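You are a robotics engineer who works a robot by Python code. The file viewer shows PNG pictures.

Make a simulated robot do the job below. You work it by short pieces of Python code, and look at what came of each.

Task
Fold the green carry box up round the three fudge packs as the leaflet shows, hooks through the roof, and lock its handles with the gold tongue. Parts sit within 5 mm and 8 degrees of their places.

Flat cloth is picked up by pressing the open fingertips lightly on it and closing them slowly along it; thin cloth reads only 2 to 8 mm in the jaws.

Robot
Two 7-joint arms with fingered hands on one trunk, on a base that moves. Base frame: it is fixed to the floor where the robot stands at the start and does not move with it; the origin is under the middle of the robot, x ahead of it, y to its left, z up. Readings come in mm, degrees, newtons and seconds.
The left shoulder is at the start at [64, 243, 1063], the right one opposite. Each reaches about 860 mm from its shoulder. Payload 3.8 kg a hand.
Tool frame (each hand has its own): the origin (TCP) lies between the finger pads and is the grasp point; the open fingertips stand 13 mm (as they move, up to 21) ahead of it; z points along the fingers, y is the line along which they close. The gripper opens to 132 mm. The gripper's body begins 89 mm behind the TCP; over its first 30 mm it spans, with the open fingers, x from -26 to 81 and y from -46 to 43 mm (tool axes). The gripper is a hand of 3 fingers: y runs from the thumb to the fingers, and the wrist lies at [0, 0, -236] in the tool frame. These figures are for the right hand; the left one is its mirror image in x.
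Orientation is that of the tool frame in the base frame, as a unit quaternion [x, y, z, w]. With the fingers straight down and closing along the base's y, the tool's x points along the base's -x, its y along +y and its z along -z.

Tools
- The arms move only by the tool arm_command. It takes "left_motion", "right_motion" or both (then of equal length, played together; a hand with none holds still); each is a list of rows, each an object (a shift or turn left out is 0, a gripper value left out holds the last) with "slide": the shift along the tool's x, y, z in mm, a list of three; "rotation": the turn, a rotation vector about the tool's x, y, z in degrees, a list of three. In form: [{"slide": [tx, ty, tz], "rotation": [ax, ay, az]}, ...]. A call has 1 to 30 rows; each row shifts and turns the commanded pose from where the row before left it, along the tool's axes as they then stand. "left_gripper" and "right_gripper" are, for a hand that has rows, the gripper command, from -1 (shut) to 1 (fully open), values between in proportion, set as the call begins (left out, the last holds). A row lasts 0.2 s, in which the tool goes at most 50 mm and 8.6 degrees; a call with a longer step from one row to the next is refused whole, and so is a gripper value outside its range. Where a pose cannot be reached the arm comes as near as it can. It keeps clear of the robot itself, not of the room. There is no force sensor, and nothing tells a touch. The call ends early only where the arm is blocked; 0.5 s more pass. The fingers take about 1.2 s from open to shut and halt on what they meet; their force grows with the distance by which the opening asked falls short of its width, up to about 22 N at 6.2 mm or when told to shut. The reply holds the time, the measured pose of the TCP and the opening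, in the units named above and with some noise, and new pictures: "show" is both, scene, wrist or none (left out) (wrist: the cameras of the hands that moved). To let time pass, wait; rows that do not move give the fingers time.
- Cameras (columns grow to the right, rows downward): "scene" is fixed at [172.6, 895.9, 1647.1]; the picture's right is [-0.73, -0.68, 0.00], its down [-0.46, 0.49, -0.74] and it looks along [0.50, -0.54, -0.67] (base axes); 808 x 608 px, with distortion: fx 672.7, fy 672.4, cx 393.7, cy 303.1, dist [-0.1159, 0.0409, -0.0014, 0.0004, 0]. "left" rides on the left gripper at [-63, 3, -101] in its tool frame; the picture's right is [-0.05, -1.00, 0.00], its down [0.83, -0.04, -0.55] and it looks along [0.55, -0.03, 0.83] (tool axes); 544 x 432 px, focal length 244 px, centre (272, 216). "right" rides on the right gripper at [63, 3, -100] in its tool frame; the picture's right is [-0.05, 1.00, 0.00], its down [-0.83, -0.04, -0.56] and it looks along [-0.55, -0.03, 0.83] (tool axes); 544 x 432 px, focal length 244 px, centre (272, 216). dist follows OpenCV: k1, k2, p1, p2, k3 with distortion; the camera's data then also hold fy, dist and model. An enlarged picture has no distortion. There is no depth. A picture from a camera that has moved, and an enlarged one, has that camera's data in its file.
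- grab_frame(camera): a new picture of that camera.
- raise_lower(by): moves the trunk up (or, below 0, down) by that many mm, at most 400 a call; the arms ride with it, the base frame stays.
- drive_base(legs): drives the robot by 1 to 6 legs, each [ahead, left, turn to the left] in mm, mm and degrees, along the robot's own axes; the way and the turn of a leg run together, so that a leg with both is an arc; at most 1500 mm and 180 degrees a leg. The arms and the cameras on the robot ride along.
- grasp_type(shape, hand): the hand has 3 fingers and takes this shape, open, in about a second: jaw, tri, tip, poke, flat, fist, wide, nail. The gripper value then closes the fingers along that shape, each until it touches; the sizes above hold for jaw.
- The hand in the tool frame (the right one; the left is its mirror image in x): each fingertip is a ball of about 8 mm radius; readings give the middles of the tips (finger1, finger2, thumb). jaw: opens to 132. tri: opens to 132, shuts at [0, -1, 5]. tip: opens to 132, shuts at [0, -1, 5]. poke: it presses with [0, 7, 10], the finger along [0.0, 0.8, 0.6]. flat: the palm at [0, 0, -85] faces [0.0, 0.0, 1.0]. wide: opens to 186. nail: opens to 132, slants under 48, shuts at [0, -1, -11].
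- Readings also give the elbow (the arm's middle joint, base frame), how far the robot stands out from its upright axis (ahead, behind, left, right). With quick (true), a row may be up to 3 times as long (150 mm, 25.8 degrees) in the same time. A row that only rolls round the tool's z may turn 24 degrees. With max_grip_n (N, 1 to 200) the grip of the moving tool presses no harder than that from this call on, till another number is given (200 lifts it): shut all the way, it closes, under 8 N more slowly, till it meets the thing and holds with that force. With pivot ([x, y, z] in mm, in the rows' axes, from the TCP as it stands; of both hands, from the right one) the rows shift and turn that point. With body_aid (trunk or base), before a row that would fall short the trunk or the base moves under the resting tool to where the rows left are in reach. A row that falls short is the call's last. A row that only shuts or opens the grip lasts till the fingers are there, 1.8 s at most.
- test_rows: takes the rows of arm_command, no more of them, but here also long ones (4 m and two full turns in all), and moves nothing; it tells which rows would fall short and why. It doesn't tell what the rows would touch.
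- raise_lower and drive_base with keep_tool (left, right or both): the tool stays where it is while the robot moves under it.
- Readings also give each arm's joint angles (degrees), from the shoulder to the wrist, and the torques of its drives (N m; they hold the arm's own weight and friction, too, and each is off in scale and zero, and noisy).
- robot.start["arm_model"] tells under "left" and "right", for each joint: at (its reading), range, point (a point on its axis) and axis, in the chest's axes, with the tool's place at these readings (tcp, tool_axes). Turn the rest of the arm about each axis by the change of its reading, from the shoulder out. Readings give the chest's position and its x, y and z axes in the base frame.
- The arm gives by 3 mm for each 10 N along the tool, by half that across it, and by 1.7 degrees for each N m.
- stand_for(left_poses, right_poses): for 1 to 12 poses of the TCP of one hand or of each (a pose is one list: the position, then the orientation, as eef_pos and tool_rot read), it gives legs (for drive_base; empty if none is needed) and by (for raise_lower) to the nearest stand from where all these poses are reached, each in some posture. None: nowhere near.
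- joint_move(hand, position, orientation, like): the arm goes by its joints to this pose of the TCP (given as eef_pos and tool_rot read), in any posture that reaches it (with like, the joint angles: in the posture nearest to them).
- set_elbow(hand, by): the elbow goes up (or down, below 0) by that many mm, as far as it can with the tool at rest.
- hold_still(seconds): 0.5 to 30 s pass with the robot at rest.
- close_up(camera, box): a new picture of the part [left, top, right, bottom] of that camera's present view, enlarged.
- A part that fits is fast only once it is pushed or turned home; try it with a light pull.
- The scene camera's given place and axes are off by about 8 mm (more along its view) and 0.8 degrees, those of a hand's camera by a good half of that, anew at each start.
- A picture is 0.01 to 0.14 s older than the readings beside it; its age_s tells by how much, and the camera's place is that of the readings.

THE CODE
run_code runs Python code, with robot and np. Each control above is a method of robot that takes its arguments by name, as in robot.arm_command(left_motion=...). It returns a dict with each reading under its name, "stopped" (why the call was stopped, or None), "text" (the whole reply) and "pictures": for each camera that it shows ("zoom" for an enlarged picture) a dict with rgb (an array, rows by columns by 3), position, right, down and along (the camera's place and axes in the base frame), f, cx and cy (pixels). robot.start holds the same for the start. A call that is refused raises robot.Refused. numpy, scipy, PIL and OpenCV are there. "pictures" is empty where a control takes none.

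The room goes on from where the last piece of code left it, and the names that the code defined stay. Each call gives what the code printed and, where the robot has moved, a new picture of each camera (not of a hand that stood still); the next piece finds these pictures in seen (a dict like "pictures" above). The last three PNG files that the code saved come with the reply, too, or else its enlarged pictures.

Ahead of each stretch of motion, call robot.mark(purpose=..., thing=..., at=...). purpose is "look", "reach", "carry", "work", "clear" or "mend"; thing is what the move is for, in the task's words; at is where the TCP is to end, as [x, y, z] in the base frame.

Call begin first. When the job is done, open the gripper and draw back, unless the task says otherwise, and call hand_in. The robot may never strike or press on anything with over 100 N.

Request:
begin()

```text
The code runs in /workdir/runs/start0.
time_s: 0.0
left_eef_pos: [330.8, 288.8, 1133.9]
left_tool_rot: [-0.001, 1.0, 0.0, -0.001]
left_gripper_width: 132.1
left_shape: jaw
left_fingertips: [[-12.1, 74.3, 4.8], [11.9, 73.2, 5.0], [0.0, -74.8, 3.7]]
left_joint angles: [15.9, 125.5, 52.5, 108.8, 136.5, -108.6, 141.3]
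left_joint torques: [5.16, 7.77, 4.41, -2.97, -0.04, 0.03, -0.02]
left_elbow: [141.9, 491.6, 1255.3]
right_eef_pos: [371.7, -10.7, 1188.5]
right_tool_rot: [0.0, 1.0, 0.0, 0.0]
right_gripper_width: 131.8
right_shape: jaw
right_fingertips: [[12.3, 73.4, 4.7], [-12.4, 73.7, 5.2], [0.3, -75.0, 3.1]]
right_joint angles: [148.0, 44.1, -60.6, 86.8, 125.8, -115.2, -0.8]
right_joint torques: [11.73, 3.29, 4.2, -2.93, 0.17, 0.12, 0.02]
right_elbow: [346.1, -272.9, 1283.3]
trunk travel left (down, up): [-375.0, 107.0]
robot x, y, heading: [0.1, -0.5, 0.2]
stands out: [433.0, 280.0, 568.0, 342.0]
chest position: [41.1, -0.2, 1074.4]
chest axes: [[0.8929, 0.0, -0.4503], [0.0, 1.0, 0.0], [0.4503, 0.0, 0.8929]]
at 0 s; pictures: scene, right, left
```

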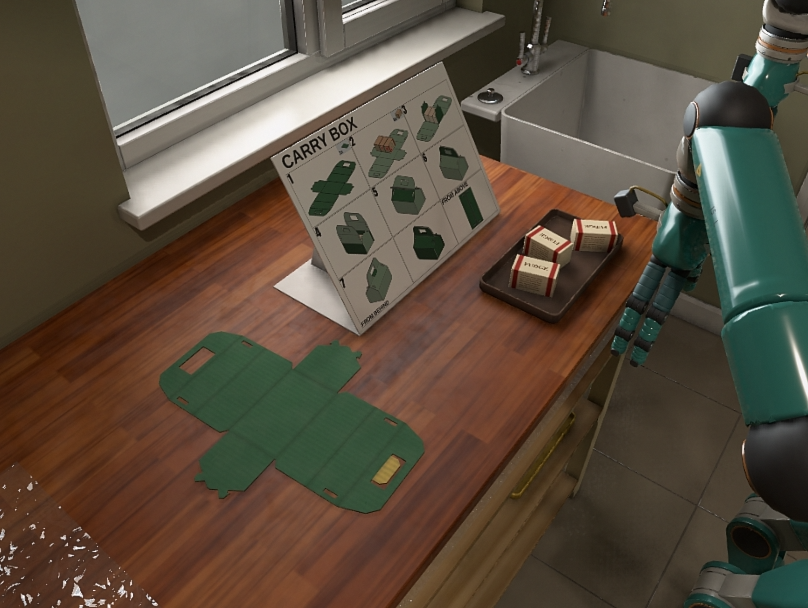

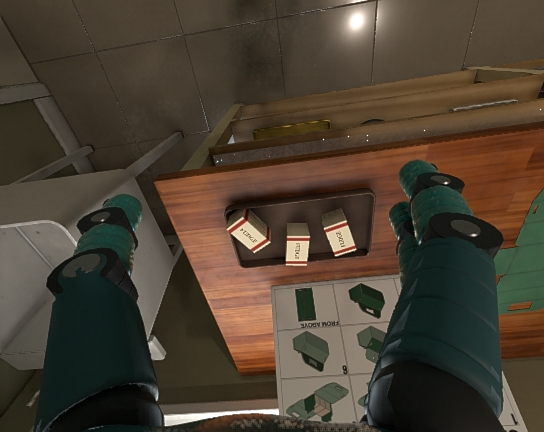

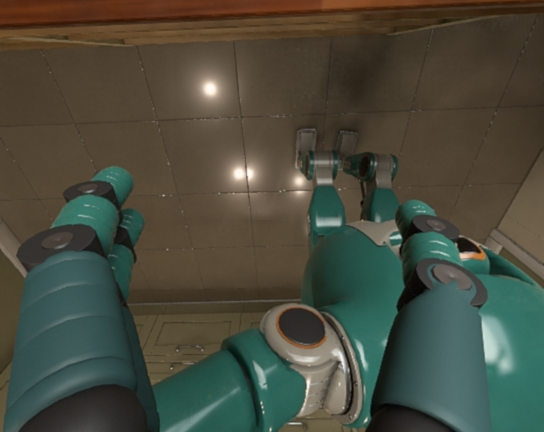

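```python
from PIL import Image
import json
print(robot.start.keys())
for k,v in robot.start['pictures'].items():
    print(k,{a:b for a,b in v.items() if a!='rgb'})
print(robot.start['arm_model'])
z=robot.close_up(camera='scene',box=[260,50,510,340])
print({a:b for a,b in z['pictures']['zoom'].items() if a!='rgb'}, z['pictures']['zoom']['rgb'].shape)
z2=robot.close_up(camera='scene',box=[145,310,445,535])
```

```text
dict_keys(['stopped', 'text', 'time_s', 'left_eef_pos', 'left_tool_rot', 'left_gripper_width', 'left_shape', 'left_fingertips', 'left_joint angles', 'left_joint torques', 'left_elbow', 'right_eef_pos', 'right_tool_rot', 'right_gripper_width', 'right_shape', 'right_fingertips', 'right_joint angles', 'right_joint torques', 'right_elbow', 'trunk travel left (down, up)', 'robot x, y, heading', 'stands out', 'chest position', 'chest axes', 'pictures', 'arm_model'])
scene {'position': array([ 172.6,  895.9, 1647.1]), 'right': array([-0.7342, -0.679 ,  0.    ]), 'down': array([-0.4572,  0.4943, -0.7393]), 'along': array([ 0.502 , -0.5428, -0.6733]), 'f': 672.7, 'cx': 393.7, 'cy': 303.1, 'fy': 672.4, 'dist': array([-0.1159,  0.0409, -0.0014,  0.0004,  0.    ]), 'model': 'radial', 'age_s': 0.114}
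right {'position': array([ 309.8,   -9.2, 1288.3]), 'right': array([5.120e-02, 9.987e-01, 4.000e-04]), 'down': array([ 0.8312, -0.0429,  0.5543]), 'along': array([ 0.5536, -0.0281, -0.8323]), 'f': 244.4, 'cx': 272.0, 'cy': 216.0, 'age_s': 0.045}
left {'position': array([ 394.3,  292. , 1235.1]), 'right': array([ 0.0523, -0.9987,  0.    ]), 'down': array([-0.8307, -0.0435,  0.5551]), 'along': array([-0.5543, -0.0291, -0.8318]), 'f': 244.4, 'cx': 272.0, 'cy': 216.0, 'age_s': 0.034}
{'left': {'at': [15.93, 125.52, 52.54, 108.79, 136.45, -108.63, 141.29], 'range': [[-66.0, 170.0], [-23.0, 147.0], [-147.0, 147.0], [2.0, 144.0], [-164.0, 164.0], [-115.0, 115.0], [-172.0, 172.0]], 'point': [[20.0, 173.9, 0.0], [25.6, 242.7, 0.8], [17.3, 321.7, 55.8], [9.0, 491.4, 207.3], [46.9, 439.2, 283.4], [124.9, 289.7, 395.3], [149.7, 289.7, 346.2]], 'axis': [[0.0, -0.9553, -0.2955], [0.9616, -0.0811, 0.2623], [0.0863, -0.8175, -0.5694], [0.9218, 0.2824, -0.2657], [-0.3857, 0.7385, -0.553], [-0.6957, -0.6265, -0.3514], [-0.451, 0.0002, 0.8925]], 'slides': [False, False, False, False, False, False, False], 'tcp': [231.5, 289.7, 184.3], 'tool_axes': [[-0.8925, -0.0015, -0.451], [-0.0012, 1.0, -0.0009], [0.451, -0.0002, -0.8925]]}, 'right': {'at': [148.01, 44.08, -60.62, 86.78, 125.76, -115.16, -0.75], 'range': [[-66.0, 170.0], [-23.0, 147.0], [-147.0, 147.0], [2.0, 144.0], [-164.0, 164.0], [-115.0, 115.0], [-172.0, 172.0]], 'point': [[20.0, -173.9, 0.0], [30.8, -231.8, 36.0], [76.5, -252.0, 118.8], [177.0, -271.9, 322.1], [174.1, -193.4, 383.5], [137.6, -10.3, 461.6], [162.4, -10.3, 412.5]], 'axis': [[0.0, -0.9553, 0.2955], [0.8482, -0.1565, -0.5061], [0.4724, -0.2086, 0.8563], [-0.8566, -0.3372, 0.3905], [-0.1804, 0.9048, 0.3856], [0.8929, -0.0138, 0.4501], [0.4501, 0.0004, -0.893]], 'slides':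 [False, False, False, False, False, False, False], 'tcp': [244.0, -10.2, 250.5], 'tool_axes': [[-0.893, 0.0007, -0.4501], [0.0004, 1.0, 0.0006], [0.4501, 0.0004, -0.893]]}}
{'position': array([ 172.6,  895.9, 1647.1]), 'right': array([-0.7342, -0.679 ,  0.    ]), 'down': array([-0.4572,  0.4943, -0.7393]), 'along': array([ 0.502 , -0.5428, -0.6733]), 'f': 1388.3, 'cx': 422.5, 'cy': 532.5, 'age_s': 0.114} (609, 808, 3)
at 0 s; pictures: 002_zoom.png, 003_zoom.png
```

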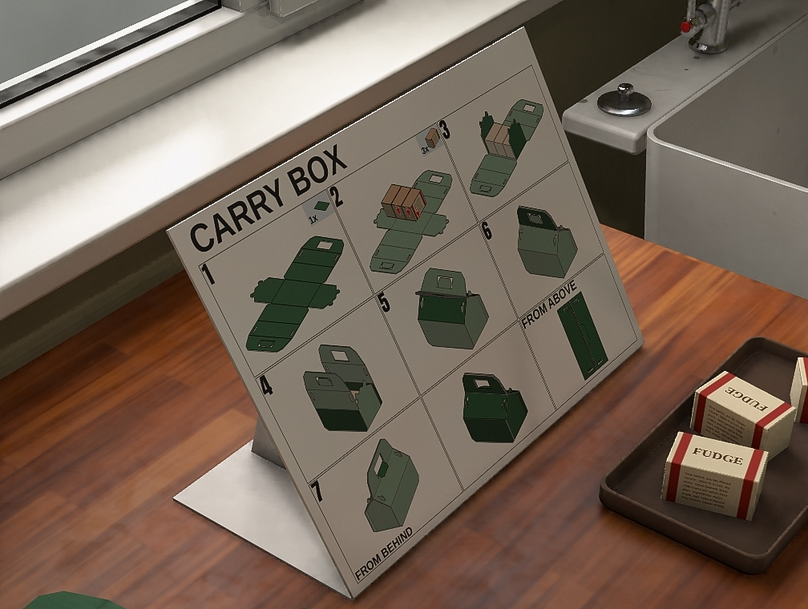

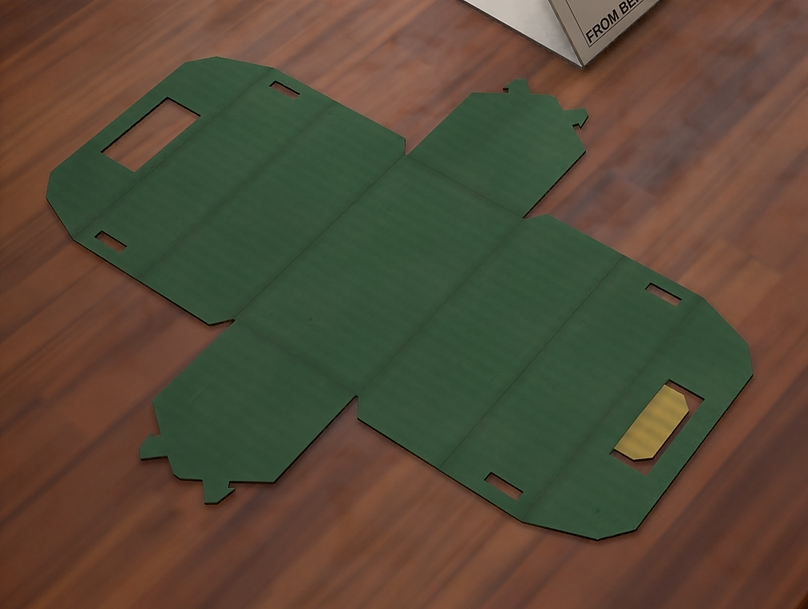

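```python
import cv2
def zoom(cam,box):
    return robot.close_up(camera=cam,box=box)['pictures']['zoom']
def proj(p,P):
    P=np.atleast_2d(np.array(P,float)); d=P-p['position']
    x=d@p['right']/(d@p['along']); y=d@p['down']/(d@p['along'])
    if 'dist' in p:
        k1,k2,p1,p2,k3=p['dist']; r2=x*x+y*y; f=1+k1*r2+k2*r2*r2+k3*r2**3
        x,y=x*f+2*p1*x*y+p2*(r2+2*x*x), y*f+p1*(r2+2*y*y)+2*p2*x*y
    return np.stack([p['cx']+p['f']*x,p['cy']+p.get('fy',p['f'])*y],1)
def ray(p,uv):
    u,v=uv
    x=(u-p['cx'])/p['f']; y=(v-p['cy'])/p.get('fy',p['f'])
    if 'dist' in p:
        K=np.array([[p['f'],0,p['cx']],[0,p['fy'],p['cy']],[0,0,1]])
        x,y=cv2.undistortPointsIter(np.array([[[u,v]]],float),K,np.array(p['dist']),None,None,(3,50,1e-9))[0,0]
    d=p['along']+x*p['right']+y*p['down']; return d/np.linalg.norm(d)
def onz(p,uv,z):
    d=ray(p,uv); return p['position']+d*(z-p['position'][2])/d[2]
def tri(obs):
    A=np.zeros((3,3));b=np.zeros(3)
    for p,uv in obs:
        d=ray(p,uv);M=np.eye(3)-np.outer(d,d);A+=M;b+=M@p['position']
    X=np.linalg.solve(A,b)
    return X,[np.round(np.linalg.norm(np.cross(X-p['position'],ray(p,uv))),1) for p,uv in obs]
Z0=z['pictures']['zoom']; ZB=z2['pictures']['zoom']
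# corners of the leaflet in Z0
cs=[(167,230),(523,28),(643,345),(353,598)]
rays=[ray(Z0,c) for c in cs]
tiles=[]
for b in [[270,140,390,230],[340,95,460,185],[295,190,415,280],[370,135,490,225],[320,245,440,335],[385,180,505,270],[380,55,500,145]]:
    tiles.append(zoom('scene',b))
W,H=1600,1300
out=np.zeros((H,W,3),np.uint8)
for t in tiles:
    pts=proj(t,[t['position']+r*1000 for r in rays]).astype(np.float32)
    Hm=cv2.getPerspectiveTransform(pts,np.float32([[0,0],[W,0],[W,H],[0,H]]))
    w=cv2.warpPerspective(t['rgb'],Hm,(W,H),flags=cv2.INTER_CUBIC)
    m=cv2.warpPerspective(np.ones(t['rgb'].shape[:2],np.uint8),Hm,(W,H),flags=cv2.INTER_NEAREST)
    m=cv2.erode(m,np.ones((7,7),np.uint8))
    out[m>0]=w[m>0]
o=np.clip((out/255.)**0.7*330,0,255).astype(np.uint8)
Image.fromarray(o).save('leaf.png')
```

```text
at 0 s; pictures: leaf.png
```

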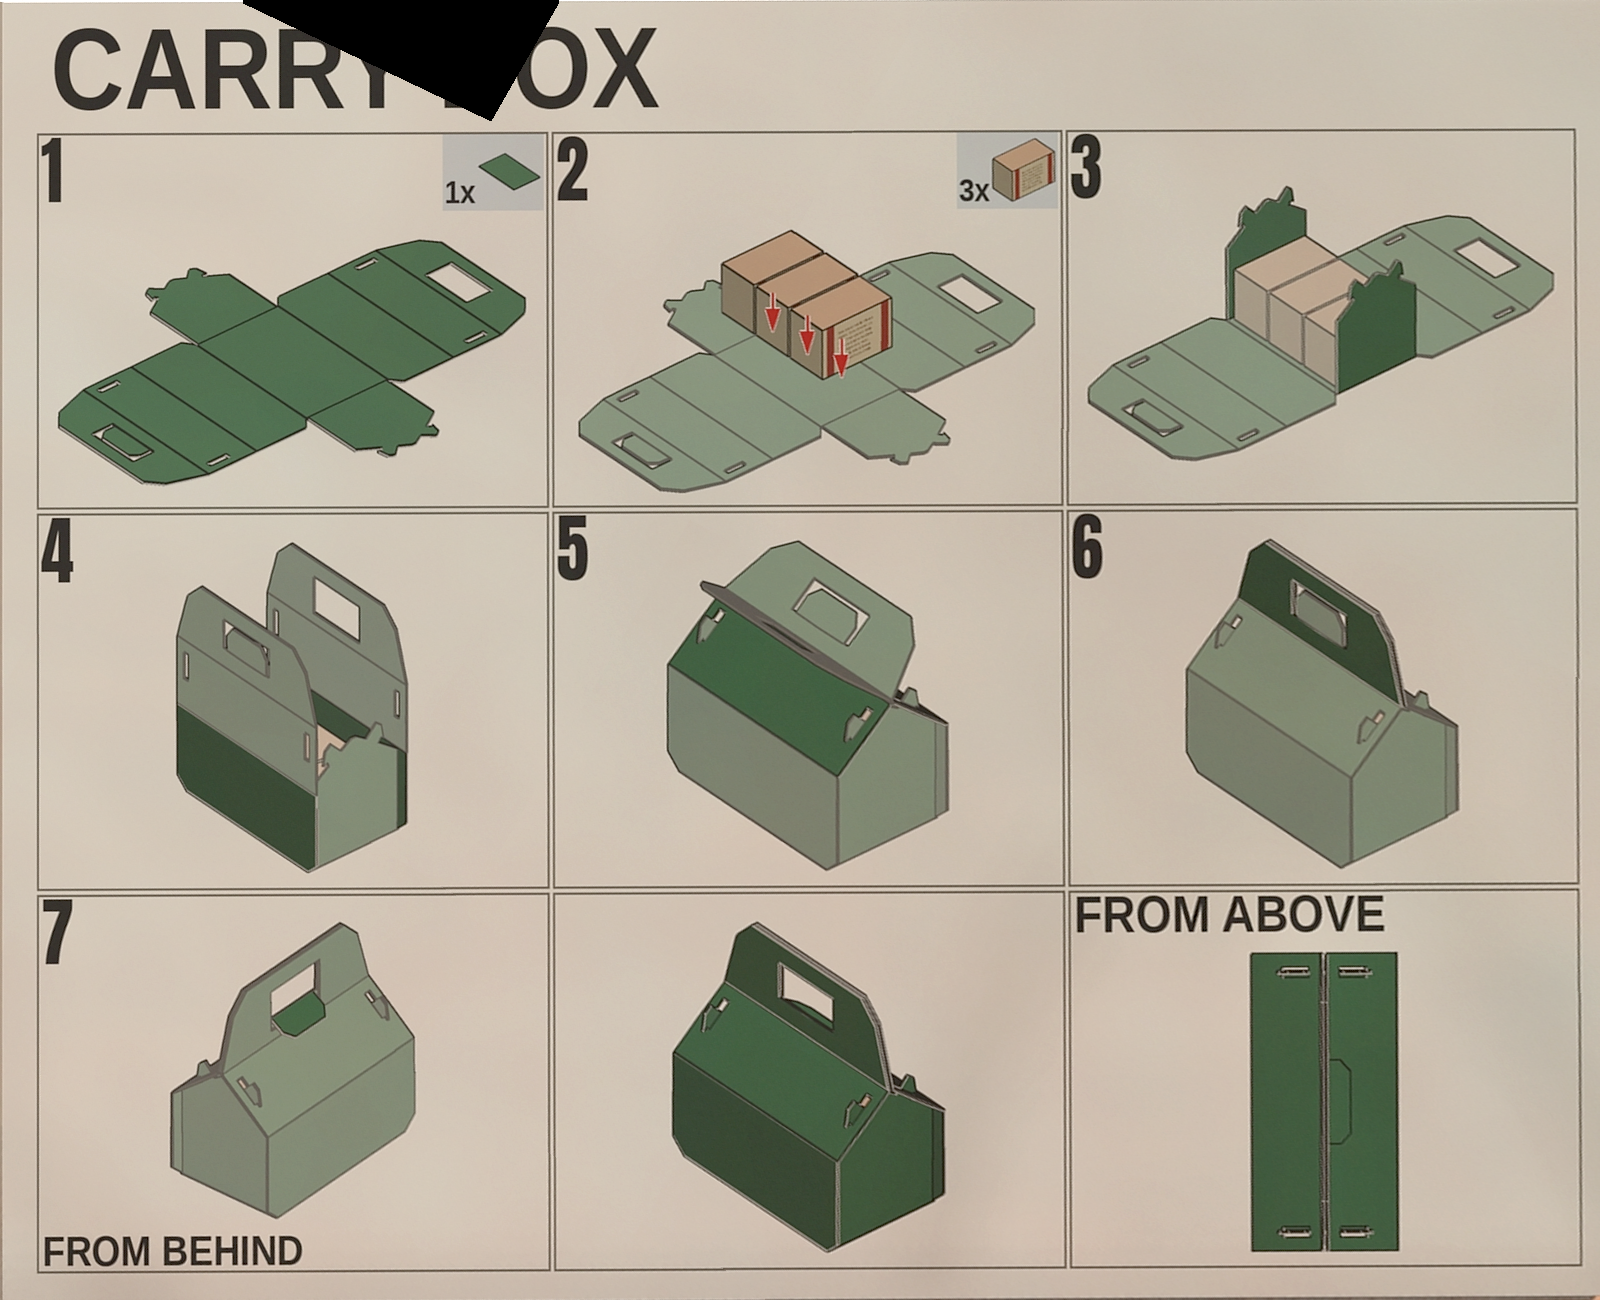

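```python
def save(p,name,g=0.75,s=1):
    im=p['rgb'] if isinstance(p,dict) else p
    o=np.clip((im/255.)**g*255,0,255).astype(np.uint8)
    if s!=1: o=cv2.resize(o,None,fx=s,fy=s,interpolation=cv2.INTER_CUBIC)
    Image.fromarray(o).save(name)
ZT=zoom('scene',[470,195,630,330])
RT=zoom('right',[215,170,385,290])
save(ZT,'a.png');save(RT,'b.png')
Image.fromarray(o[510:1280,30:1600]).resize((2000,980)).save('c.png')
print({a:b for a,b in ZT.items() if a!='rgb'});print({a:b for a,b in RT.items() if a!='rgb'})
```

```text
{'position': array([ 172.6,  895.9, 1647.1]), 'right': array([-0.7342, -0.679 ,  0.    ]), 'down': array([-0.4572,  0.4943, -0.7393]), 'along': array([ 0.502 , -0.5428, -0.6733]), 'f': 2988.0, 'cx': -299.1, 'cy': 487.4, 'age_s': 0.114}
{'position': array([ 309.8,   -9.2, 1288.3]), 'right': array([5.120e-02, 9.987e-01, 4.000e-04]), 'down': array([ 0.8312, -0.0429,  0.5543]), 'along': array([ 0.5536, -0.0281, -0.8323]), 'f': 782.1, 'cx': 182.4, 'cy': 171.2, 'age_s': 0.045}
at 0 s; pictures: a.png, b.png, c.png
```

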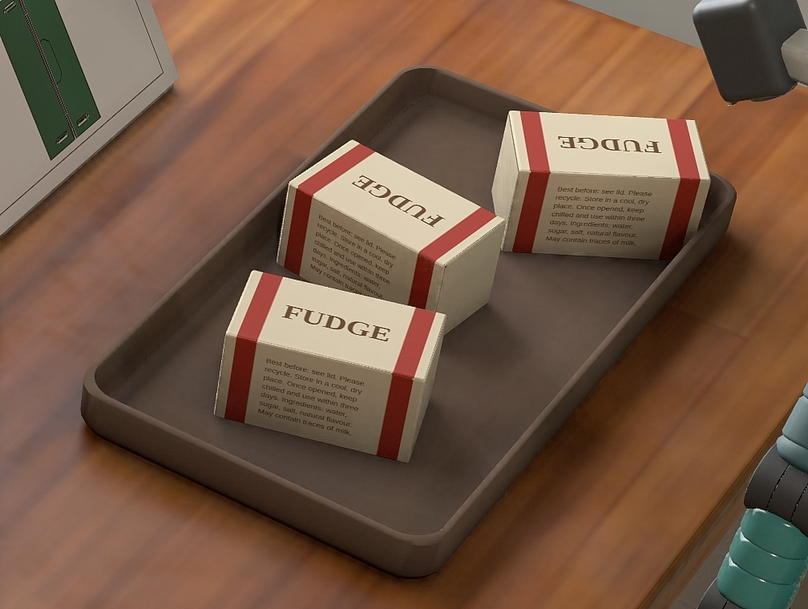

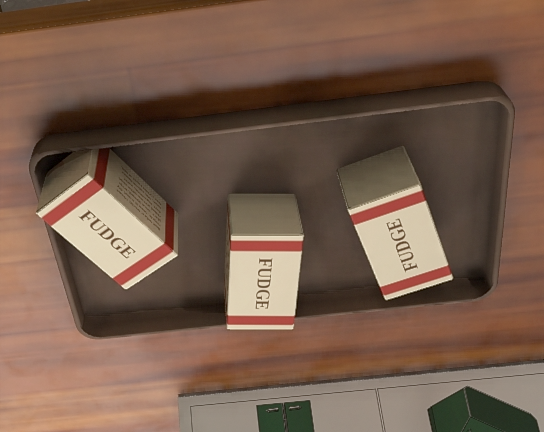

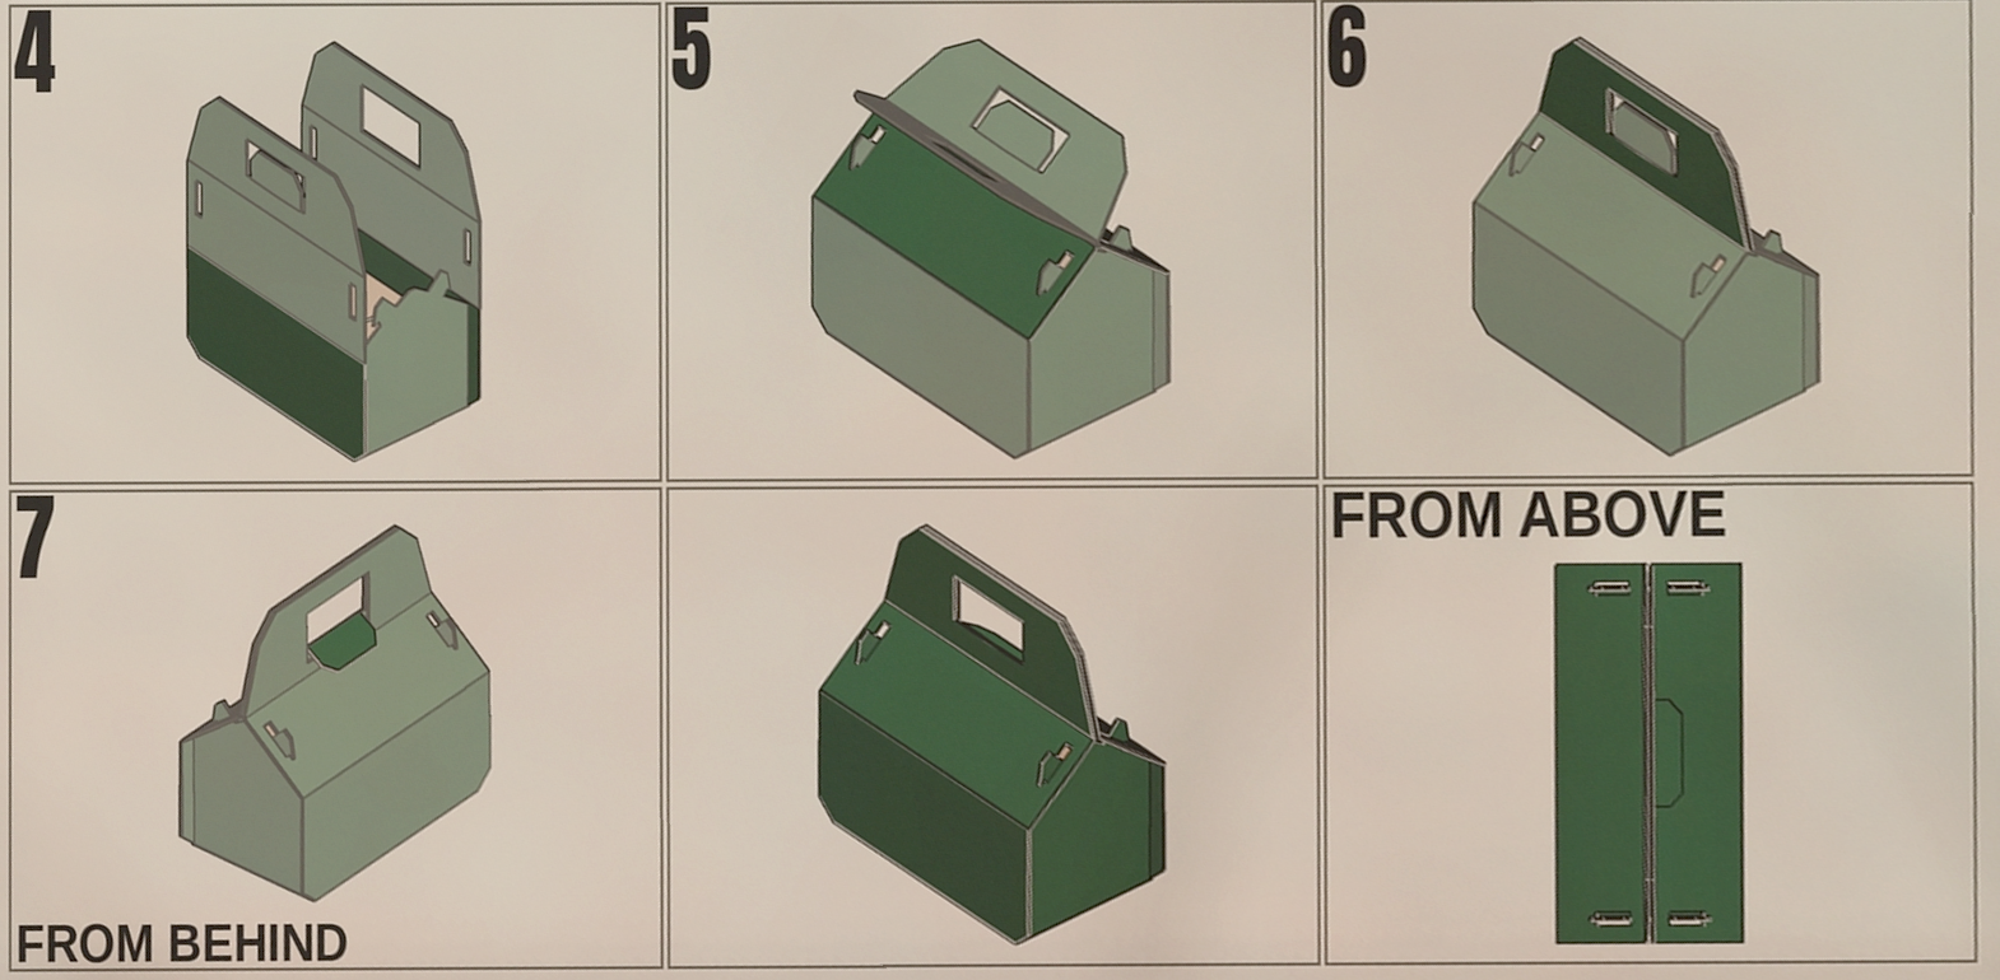

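```python
np.set_printoptions(precision=1,suppress=True,linewidth=150)
pa=[((225,333),(453,279)),((251,271),(386,300)),((446,314),(350,214)),((422,379),(421,185))]
pb=[((289,181),(294,329)),((355,140),(227,329)),((504,219),(230,235)),((436,263),(303,236))]
pc=[((517,170),(178,256)),((509,111),(126,289)),((696,120),(37,212)),((711,179),(93,180))]
for P in (pa,pb,pc):
    X=[tri([(ZT,a),(RT,b)]) for a,b in P]
    for x in X: print(x)
    X=np.array([x[0] for x in X]); print('c',X.mean(0),[round(np.linalg.norm(X[i]-X[(i+1)%4]),1) for i in range(4)])
print(tri([(ZT,(408,462)),(RT,(406,146))]))
R2=zoom('right',[430,150,544,330]); save(R2,'a.png')
R3=zoom('right',[140,150,420,390]); save(R3,'b.png')
```

```text
(array([616.3, 132. , 944.5]), [np.float64(4.1), np.float64(4.1)])
(array([630.6,  94.9, 944.8]), [np.float64(4.1), np.float64(4.1)])
(array([562.4,  68.8, 947.1]), [np.float64(5.6), np.float64(5.6)])
(array([548.3, 105.6, 944.8]), [np.float64(4.4), np.float64(4.4)])
c [589.4 100.3 945.3] [np.float64(39.8), np.float64(73.0), np.float64(39.5), np.float64(72.9)]
(array([650. ,  41.1, 947.4]), [np.float64(3.3), np.float64(3.3)])
(array([646.2,   0.9, 948.4]), [np.float64(3.8), np.float64(3.8)])
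(array([576.1,   3.9, 946.6]), [np.float64(3.9), np.float64(3.9)])
(array([580.6,  44.3, 945.2]), [np.float64(3.4), np.float64(3.4)])
c [613.2  22.6 946.9] [np.float64(40.3), np.float64(70.3), np.float64(40.7), np.float64(69.5)]
(array([588.3, -25.4, 948.1]), [np.float64(3.8), np.float64(3.8)])
(array([610.8, -56.5, 949.3]), [np.float64(3.5), np.float64(3.5)])
(array([551.4, -98.6, 951.6]), [np.float64(3.7), np.float64(3.7)])
(array([528.6, -65.8, 953.6]), [np.float64(5.8), np.float64(5.8)])
c [569.8 -61.6 950.6] [np.float64(38.4), np.float64(72.9), np.float64(40.0), np.float64(72.3)]
(array([547.1, 106.7, 906.3]), [np.float64(5.1), np.float64(5.1)])
at 0 s; pictures: a.png, b.png
```

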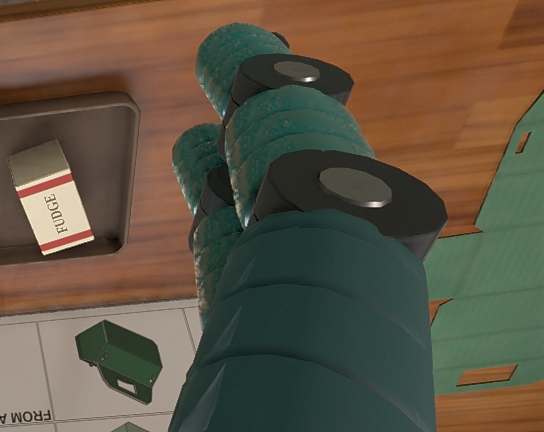

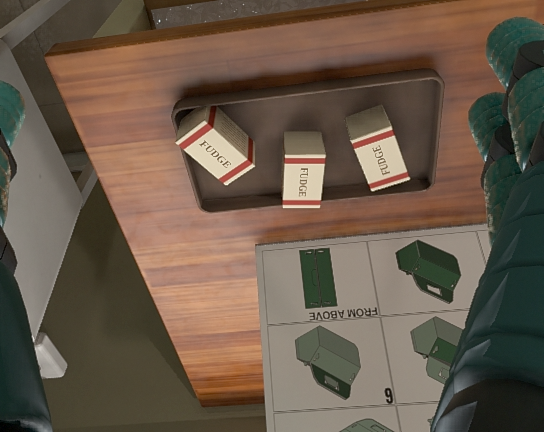

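```python
def ortho(ps,x0,x1,y0,y1,zz,s=3):
    # picture: up=+x, left=+y
    xs=np.arange(x1,x0,-1/s); ys=np.arange(y1,y0,-1/s)
    X,Y=np.meshgrid(xs,ys,indexing='ij'); P=np.stack([X.ravel(),Y.ravel(),np.full(X.size,zz)],1)
    out=np.zeros(X.shape+(3,),np.uint8)
    for p in ps:
        uv=proj(p,P).astype(np.float32).reshape(X.shape+(2,))
        w=cv2.remap(p['rgb'],uv[...,0],uv[...,1],cv2.INTER_CUBIC)
        h,wd=p['rgb'].shape[:2]
        m=(uv[...,0]>2)&(uv[...,0]<wd-3)&(uv[...,1]>2)&(uv[...,1]<h-3)
        out[m]=w[m]
    return out
def grid(im,x1,y1,s,step=20):
    im=np.clip((im/255.)**0.6*270,0,255).astype(np.uint8).copy()
    h,w=im.shape[:2]; ov=im.copy()
    for x in range(int(x1//step*step),int(x1-h/s),-step):
        r=int((x1-x)*s); cv2.line(ov,(0,r),(w,r),(255,255,255),1); cv2.putText(im,str(x),(2,r-2),0,0.4,(255,255,0),1);cv2.putText(ov,str(x),(2,r-2),0,0.4,(255,255,0),1)
    for y in range(int(y1//step*step),int(y1-w/s),-step):
        c=int((y1-y)*s); cv2.line(ov,(c,0),(c,h),(255,255,255),1); cv2.putText(im,str(y),(c+2,12),0,0.4,(255,255,0),1);cv2.putText(ov,str(y),(c+2,12),0,0.4,(255,255,0),1)
    return cv2.addWeighted(im,0.8,ov,0.2,0)
BT=[ZB]+[zoom('scene',b) for b in [[150,320,285,421],[260,325,395,426],[180,405,315,506],[295,385,430,486],[295,420,430,521]]]
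im=ortho(BT,440,960,360,740,901,3)
Image.fromarray(grid(im,960,740,3)).save('a.png')
S0=robot.start['pictures']['scene']
im=ortho([S0],300,1200,-300,1000,900,1)
Image.fromarray(grid(im,1200,1000,1,50)).save('b.png')
```

```text
at 0 s; pictures: a.png, b.png
```

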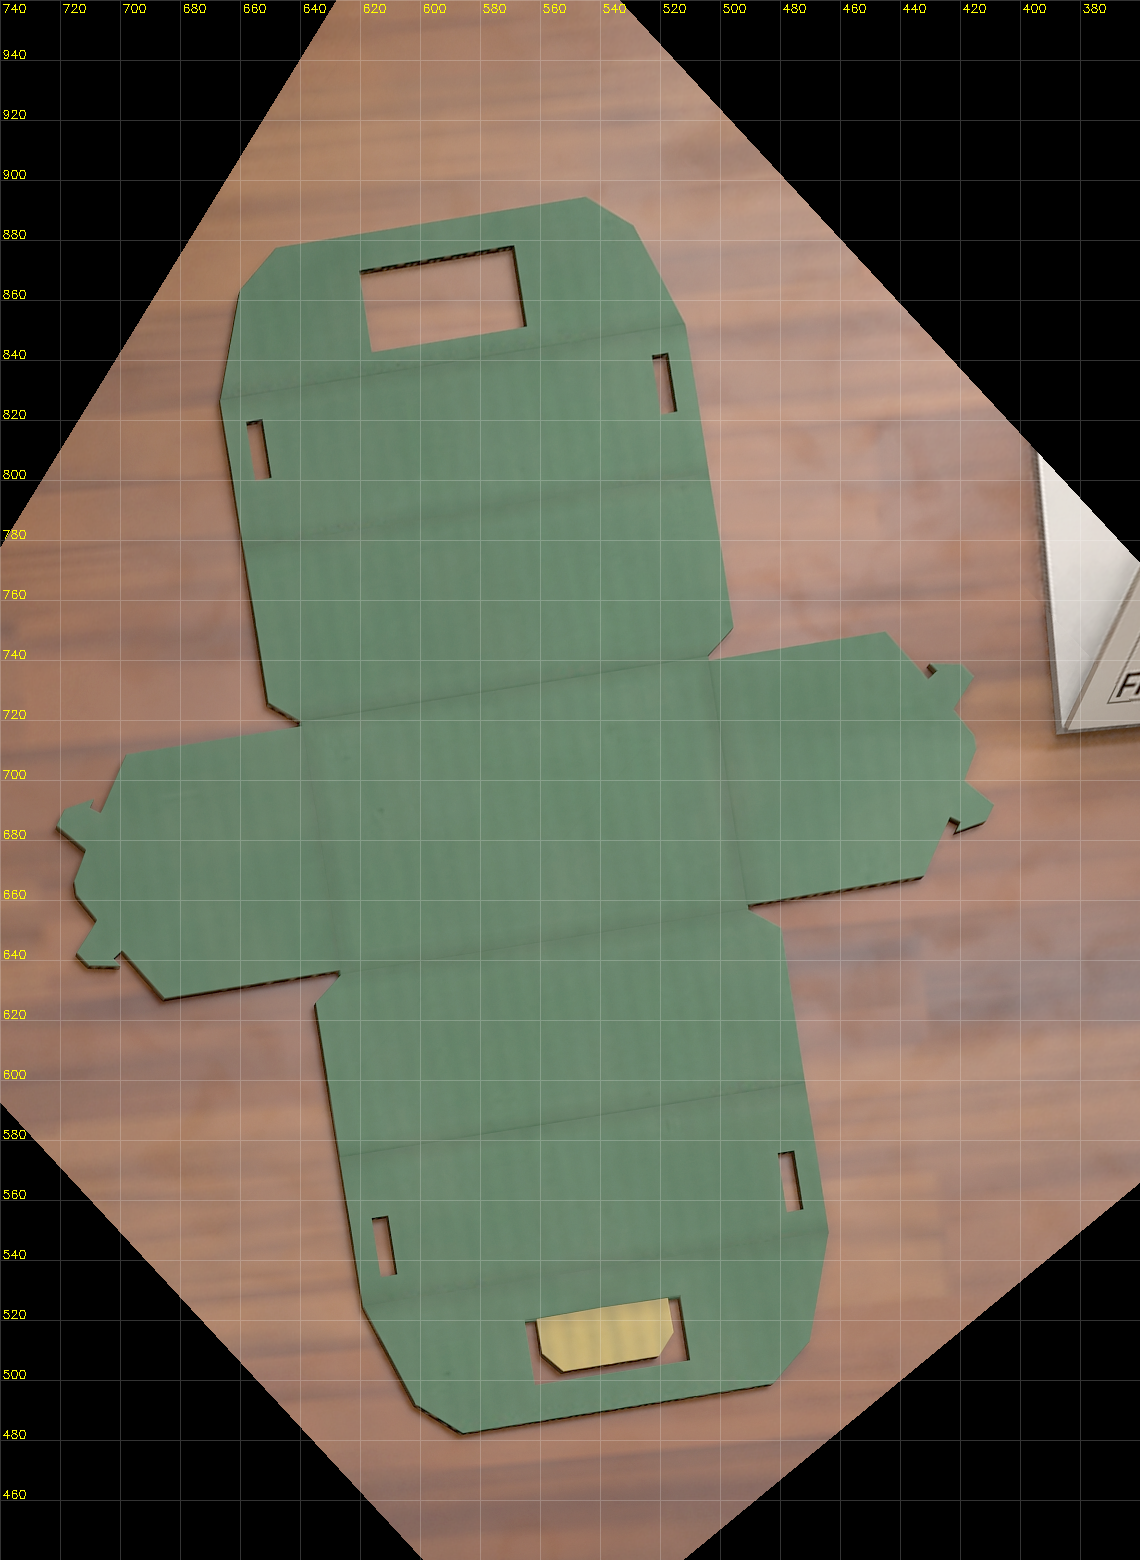

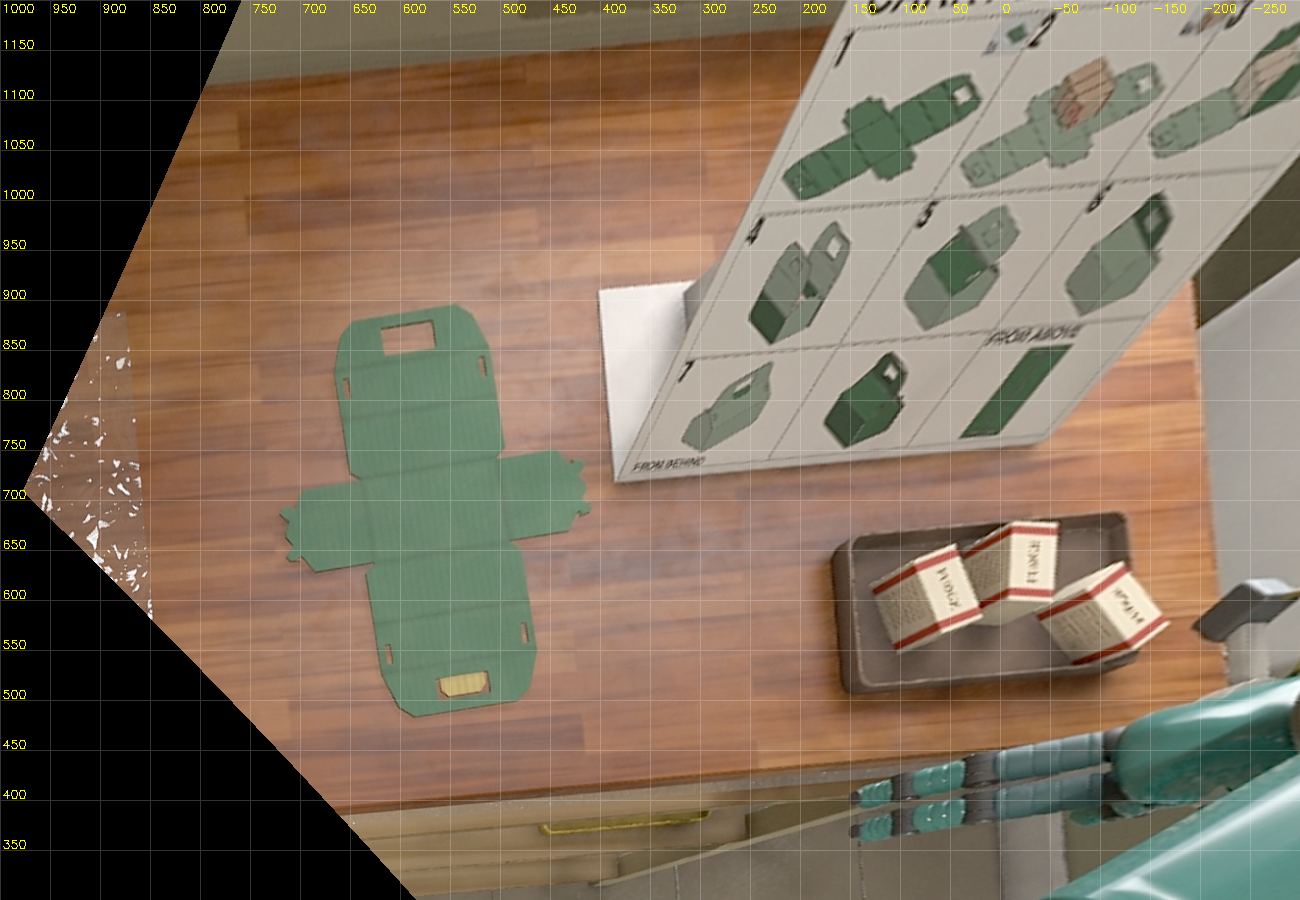

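```python
a=zoom('scene',[595,290,695,370]); b=zoom('right',[385,150,475,240]); c=zoom('right',[80,180,160,250]); d=zoom('left',[60,150,160,260]); e=zoom('left',[380,185,480,265])
def g(p,gm=0.55): return np.clip((p['rgb']/255.)**gm*255,0,255).astype(np.uint8)
Image.fromarray(g(a)).save('a.png')
Image.fromarray(np.vstack([np.hstack([g(b)[:430],g(c)[:430]]),np.hstack([g(d)[:430],g(e)[:430]])])).save('b.png')
def ortho_b(ps,C,ang,u0,u1,v0,v1,zz,s=3):
    us=np.arange(u1,u0,-1/s); vs=np.arange(v1,v0,-1/s)
    U,V=np.meshgrid(us,vs,indexing='ij'); c_,s_=np.cos(np.radians(ang)),np.sin(np.radians(ang))
    P=np.stack([C[0]+c_*U.ravel()-s_*V.ravel(),C[1]+s_*U.ravel()+c_*V.ravel(),np.full(U.size,zz)],1)
    out=np.zeros(U.shape+(3,),np.uint8)
    for p in ps:
        uv=proj(p,P).astype(np.float32).reshape(U.shape+(2,))
        w=cv2.remap(p['rgb'],uv[...,0],uv[...,1],cv2.INTER_CUBIC)
        h,wd=p['rgb'].shape[:2]
        m=(uv[...,0]>2)&(uv[...,0]<wd-3)&(uv[...,1]>2)&(uv[...,1]<h-3)
        out[m]=w[m]
    return out
im=ortho_b(BT,(688.3,565.3),9.26,-210,60,-170,170,901,5)
Image.fromarray(grid(im,60,170,5,10)).save('c.png')
```

```text
at 0 s; pictures: a.png, b.png, c.png
```

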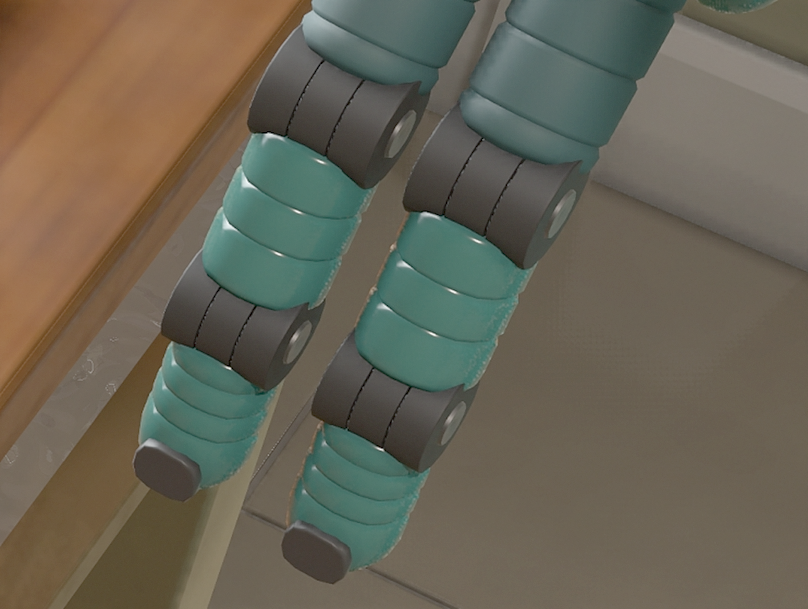

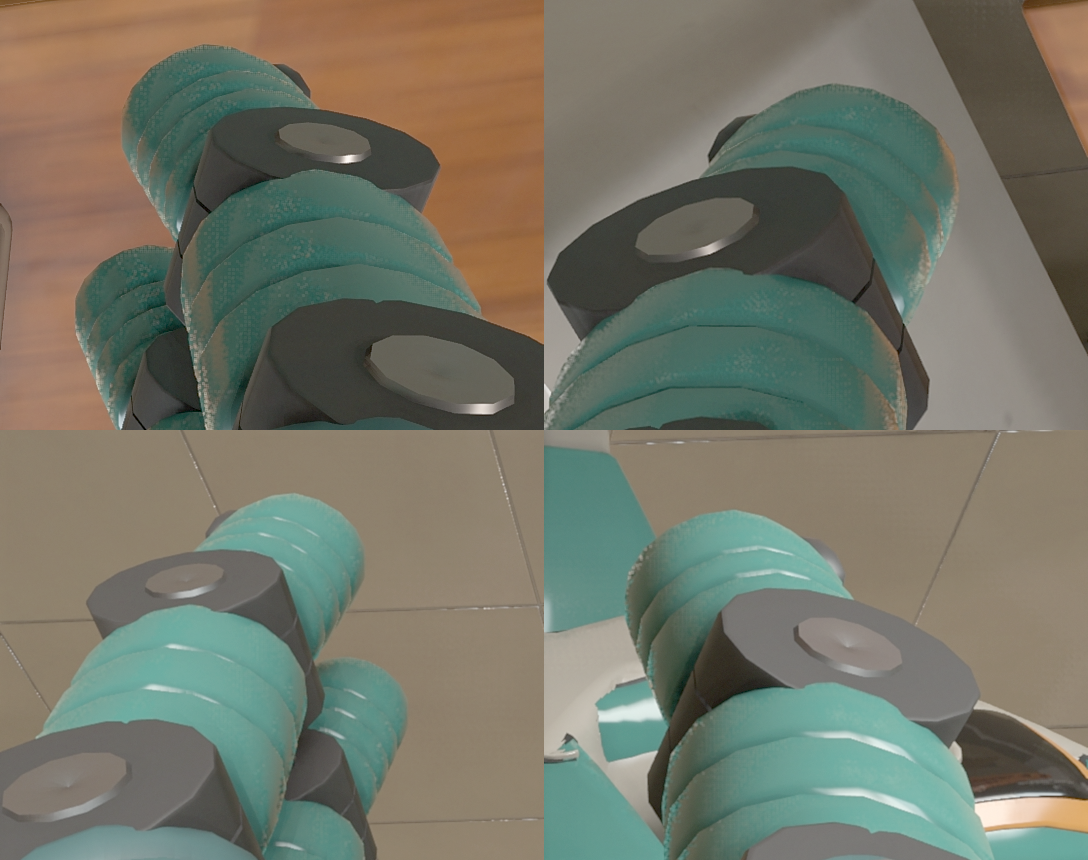

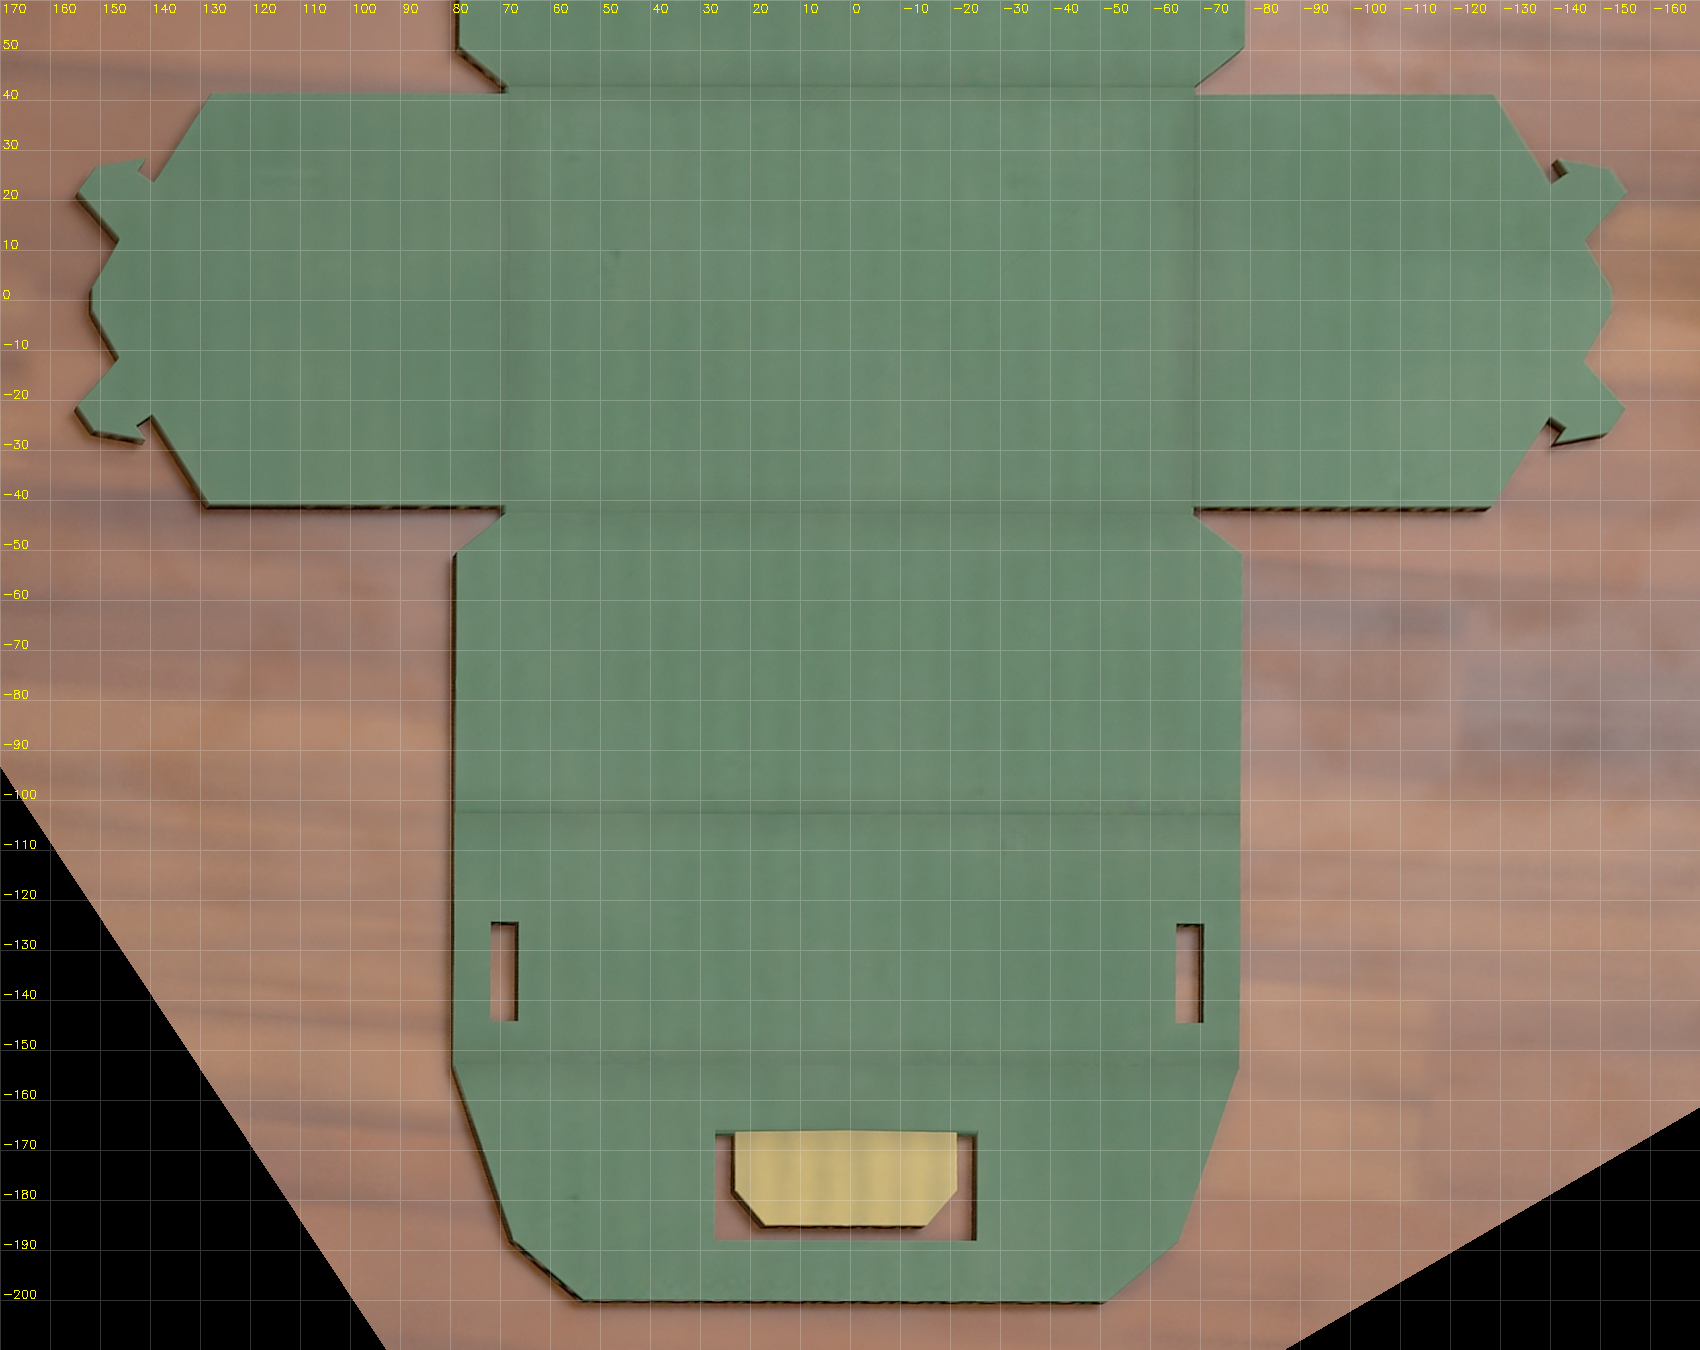

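```python
from scipy.spatial.transform import Rotation as Rot, Slerp
from scipy.optimize import least_squares
AM=robot.start['arm_model']
ST=robot.start
def fk(h,q,full=False):
    m=AM[h]; R=np.eye(3); t=np.zeros(3); pts=[]
    for i in range(7):
        a=np.array(m['axis'][i]);a/=np.linalg.norm(a);p=np.array(m['point'][i])
        pts.append(R@p+t)
        th=np.radians(q[i]-m['at'][i]); K=np.array([[0,-a[2],a[1]],[a[2],0,-a[0]],[-a[1],a[0],0]])
        Ri=np.eye(3)+np.sin(th)*K+(1-np.cos(th))*K@K
        t=R@(p-Ri@p)+t; R=R@Ri
    P=R@np.array(m['tcp'])+t; A=R@np.array(m['tool_axes']).T
    return (P,A,pts) if full else (P,A)
for h in ('left','right'):
    P,A,pts=fk(h,AM[h]['at'],True)
    print(h,np.linalg.norm(pts[3]-pts[1]),np.linalg.norm(pts[5]-pts[3]),np.linalg.norm(P-pts[5]))
    q=list(AM[h]['at']); 
    for e in (2,20,40,60,144):
        q[3]=e; P,A,pts=fk(h,q,True); print(e,np.linalg.norm(pts[5]-pts[1]))
def Rz(a): return Rot.from_euler('z',a,degrees=True).as_matrix()
DOWN=np.diag([-1.,1,-1])
def quat(R): return list(Rot.from_matrix(R).as_quat())
def pose(p,R): return [float(x) for x in list(p)+quat(R)]
r=robot.stand_for(right_poses=[pose((589,100,930),Rz(110)@DOWN),pose((613,22,930),Rz(87)@DOWN),pose((570,-62,930),Rz(125)@DOWN),pose((681,608,925),Rz(99)@DOWN)])
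print(r['text'])
r=robot.stand_for(right_poses=[pose((688,565,1000),Rz(99)@DOWN),pose((840,500,915),Rz(9)@DOWN)],left_poses=[pose((688,565,1000),Rz(99)@DOWN),pose((820,670,915),Rz(9)@DOWN)])
print(r['text'])
r=robot.stand_for(right_poses=[pose((589,100,930),Rz(110)@DOWN),pose((613,22,930),Rz(87)@DOWN),pose((570,-62,930),Rz(125)@DOWN)])
print(r['text'])
save(robot.start['pictures']['left'],'a.png',0.6,2)
a=zoom('left',[260,100,430,260]); save(a,'b.png',0.6)
a=zoom('scene',[560,380,808,608]); save(a,'c.png',0.6)
```

```text
left 323.6811702895304 299.09814442754407 236.39915397479746
2 620.8985489623601
20 620.8260574477044
40 602.8578963132629
60 566.6050264835096
144 248.93187907976252
right 323.7833534942771 299.0771973922452 236.3983502480506
2 620.9763379141159
20 620.910389515089
40 602.9473398547723
60 566.6971872969082
144 249.01248810932708
legs: [[150.0, 300.0, 0.0], [0.0, 0.0, 60.0]]
by: 0.0
legs: None
by: None
legs: [[75.0, 75.0, 0.0]]
by: 0.0
at 0 s; pictures: scene, a.png, b.png, c.png
```

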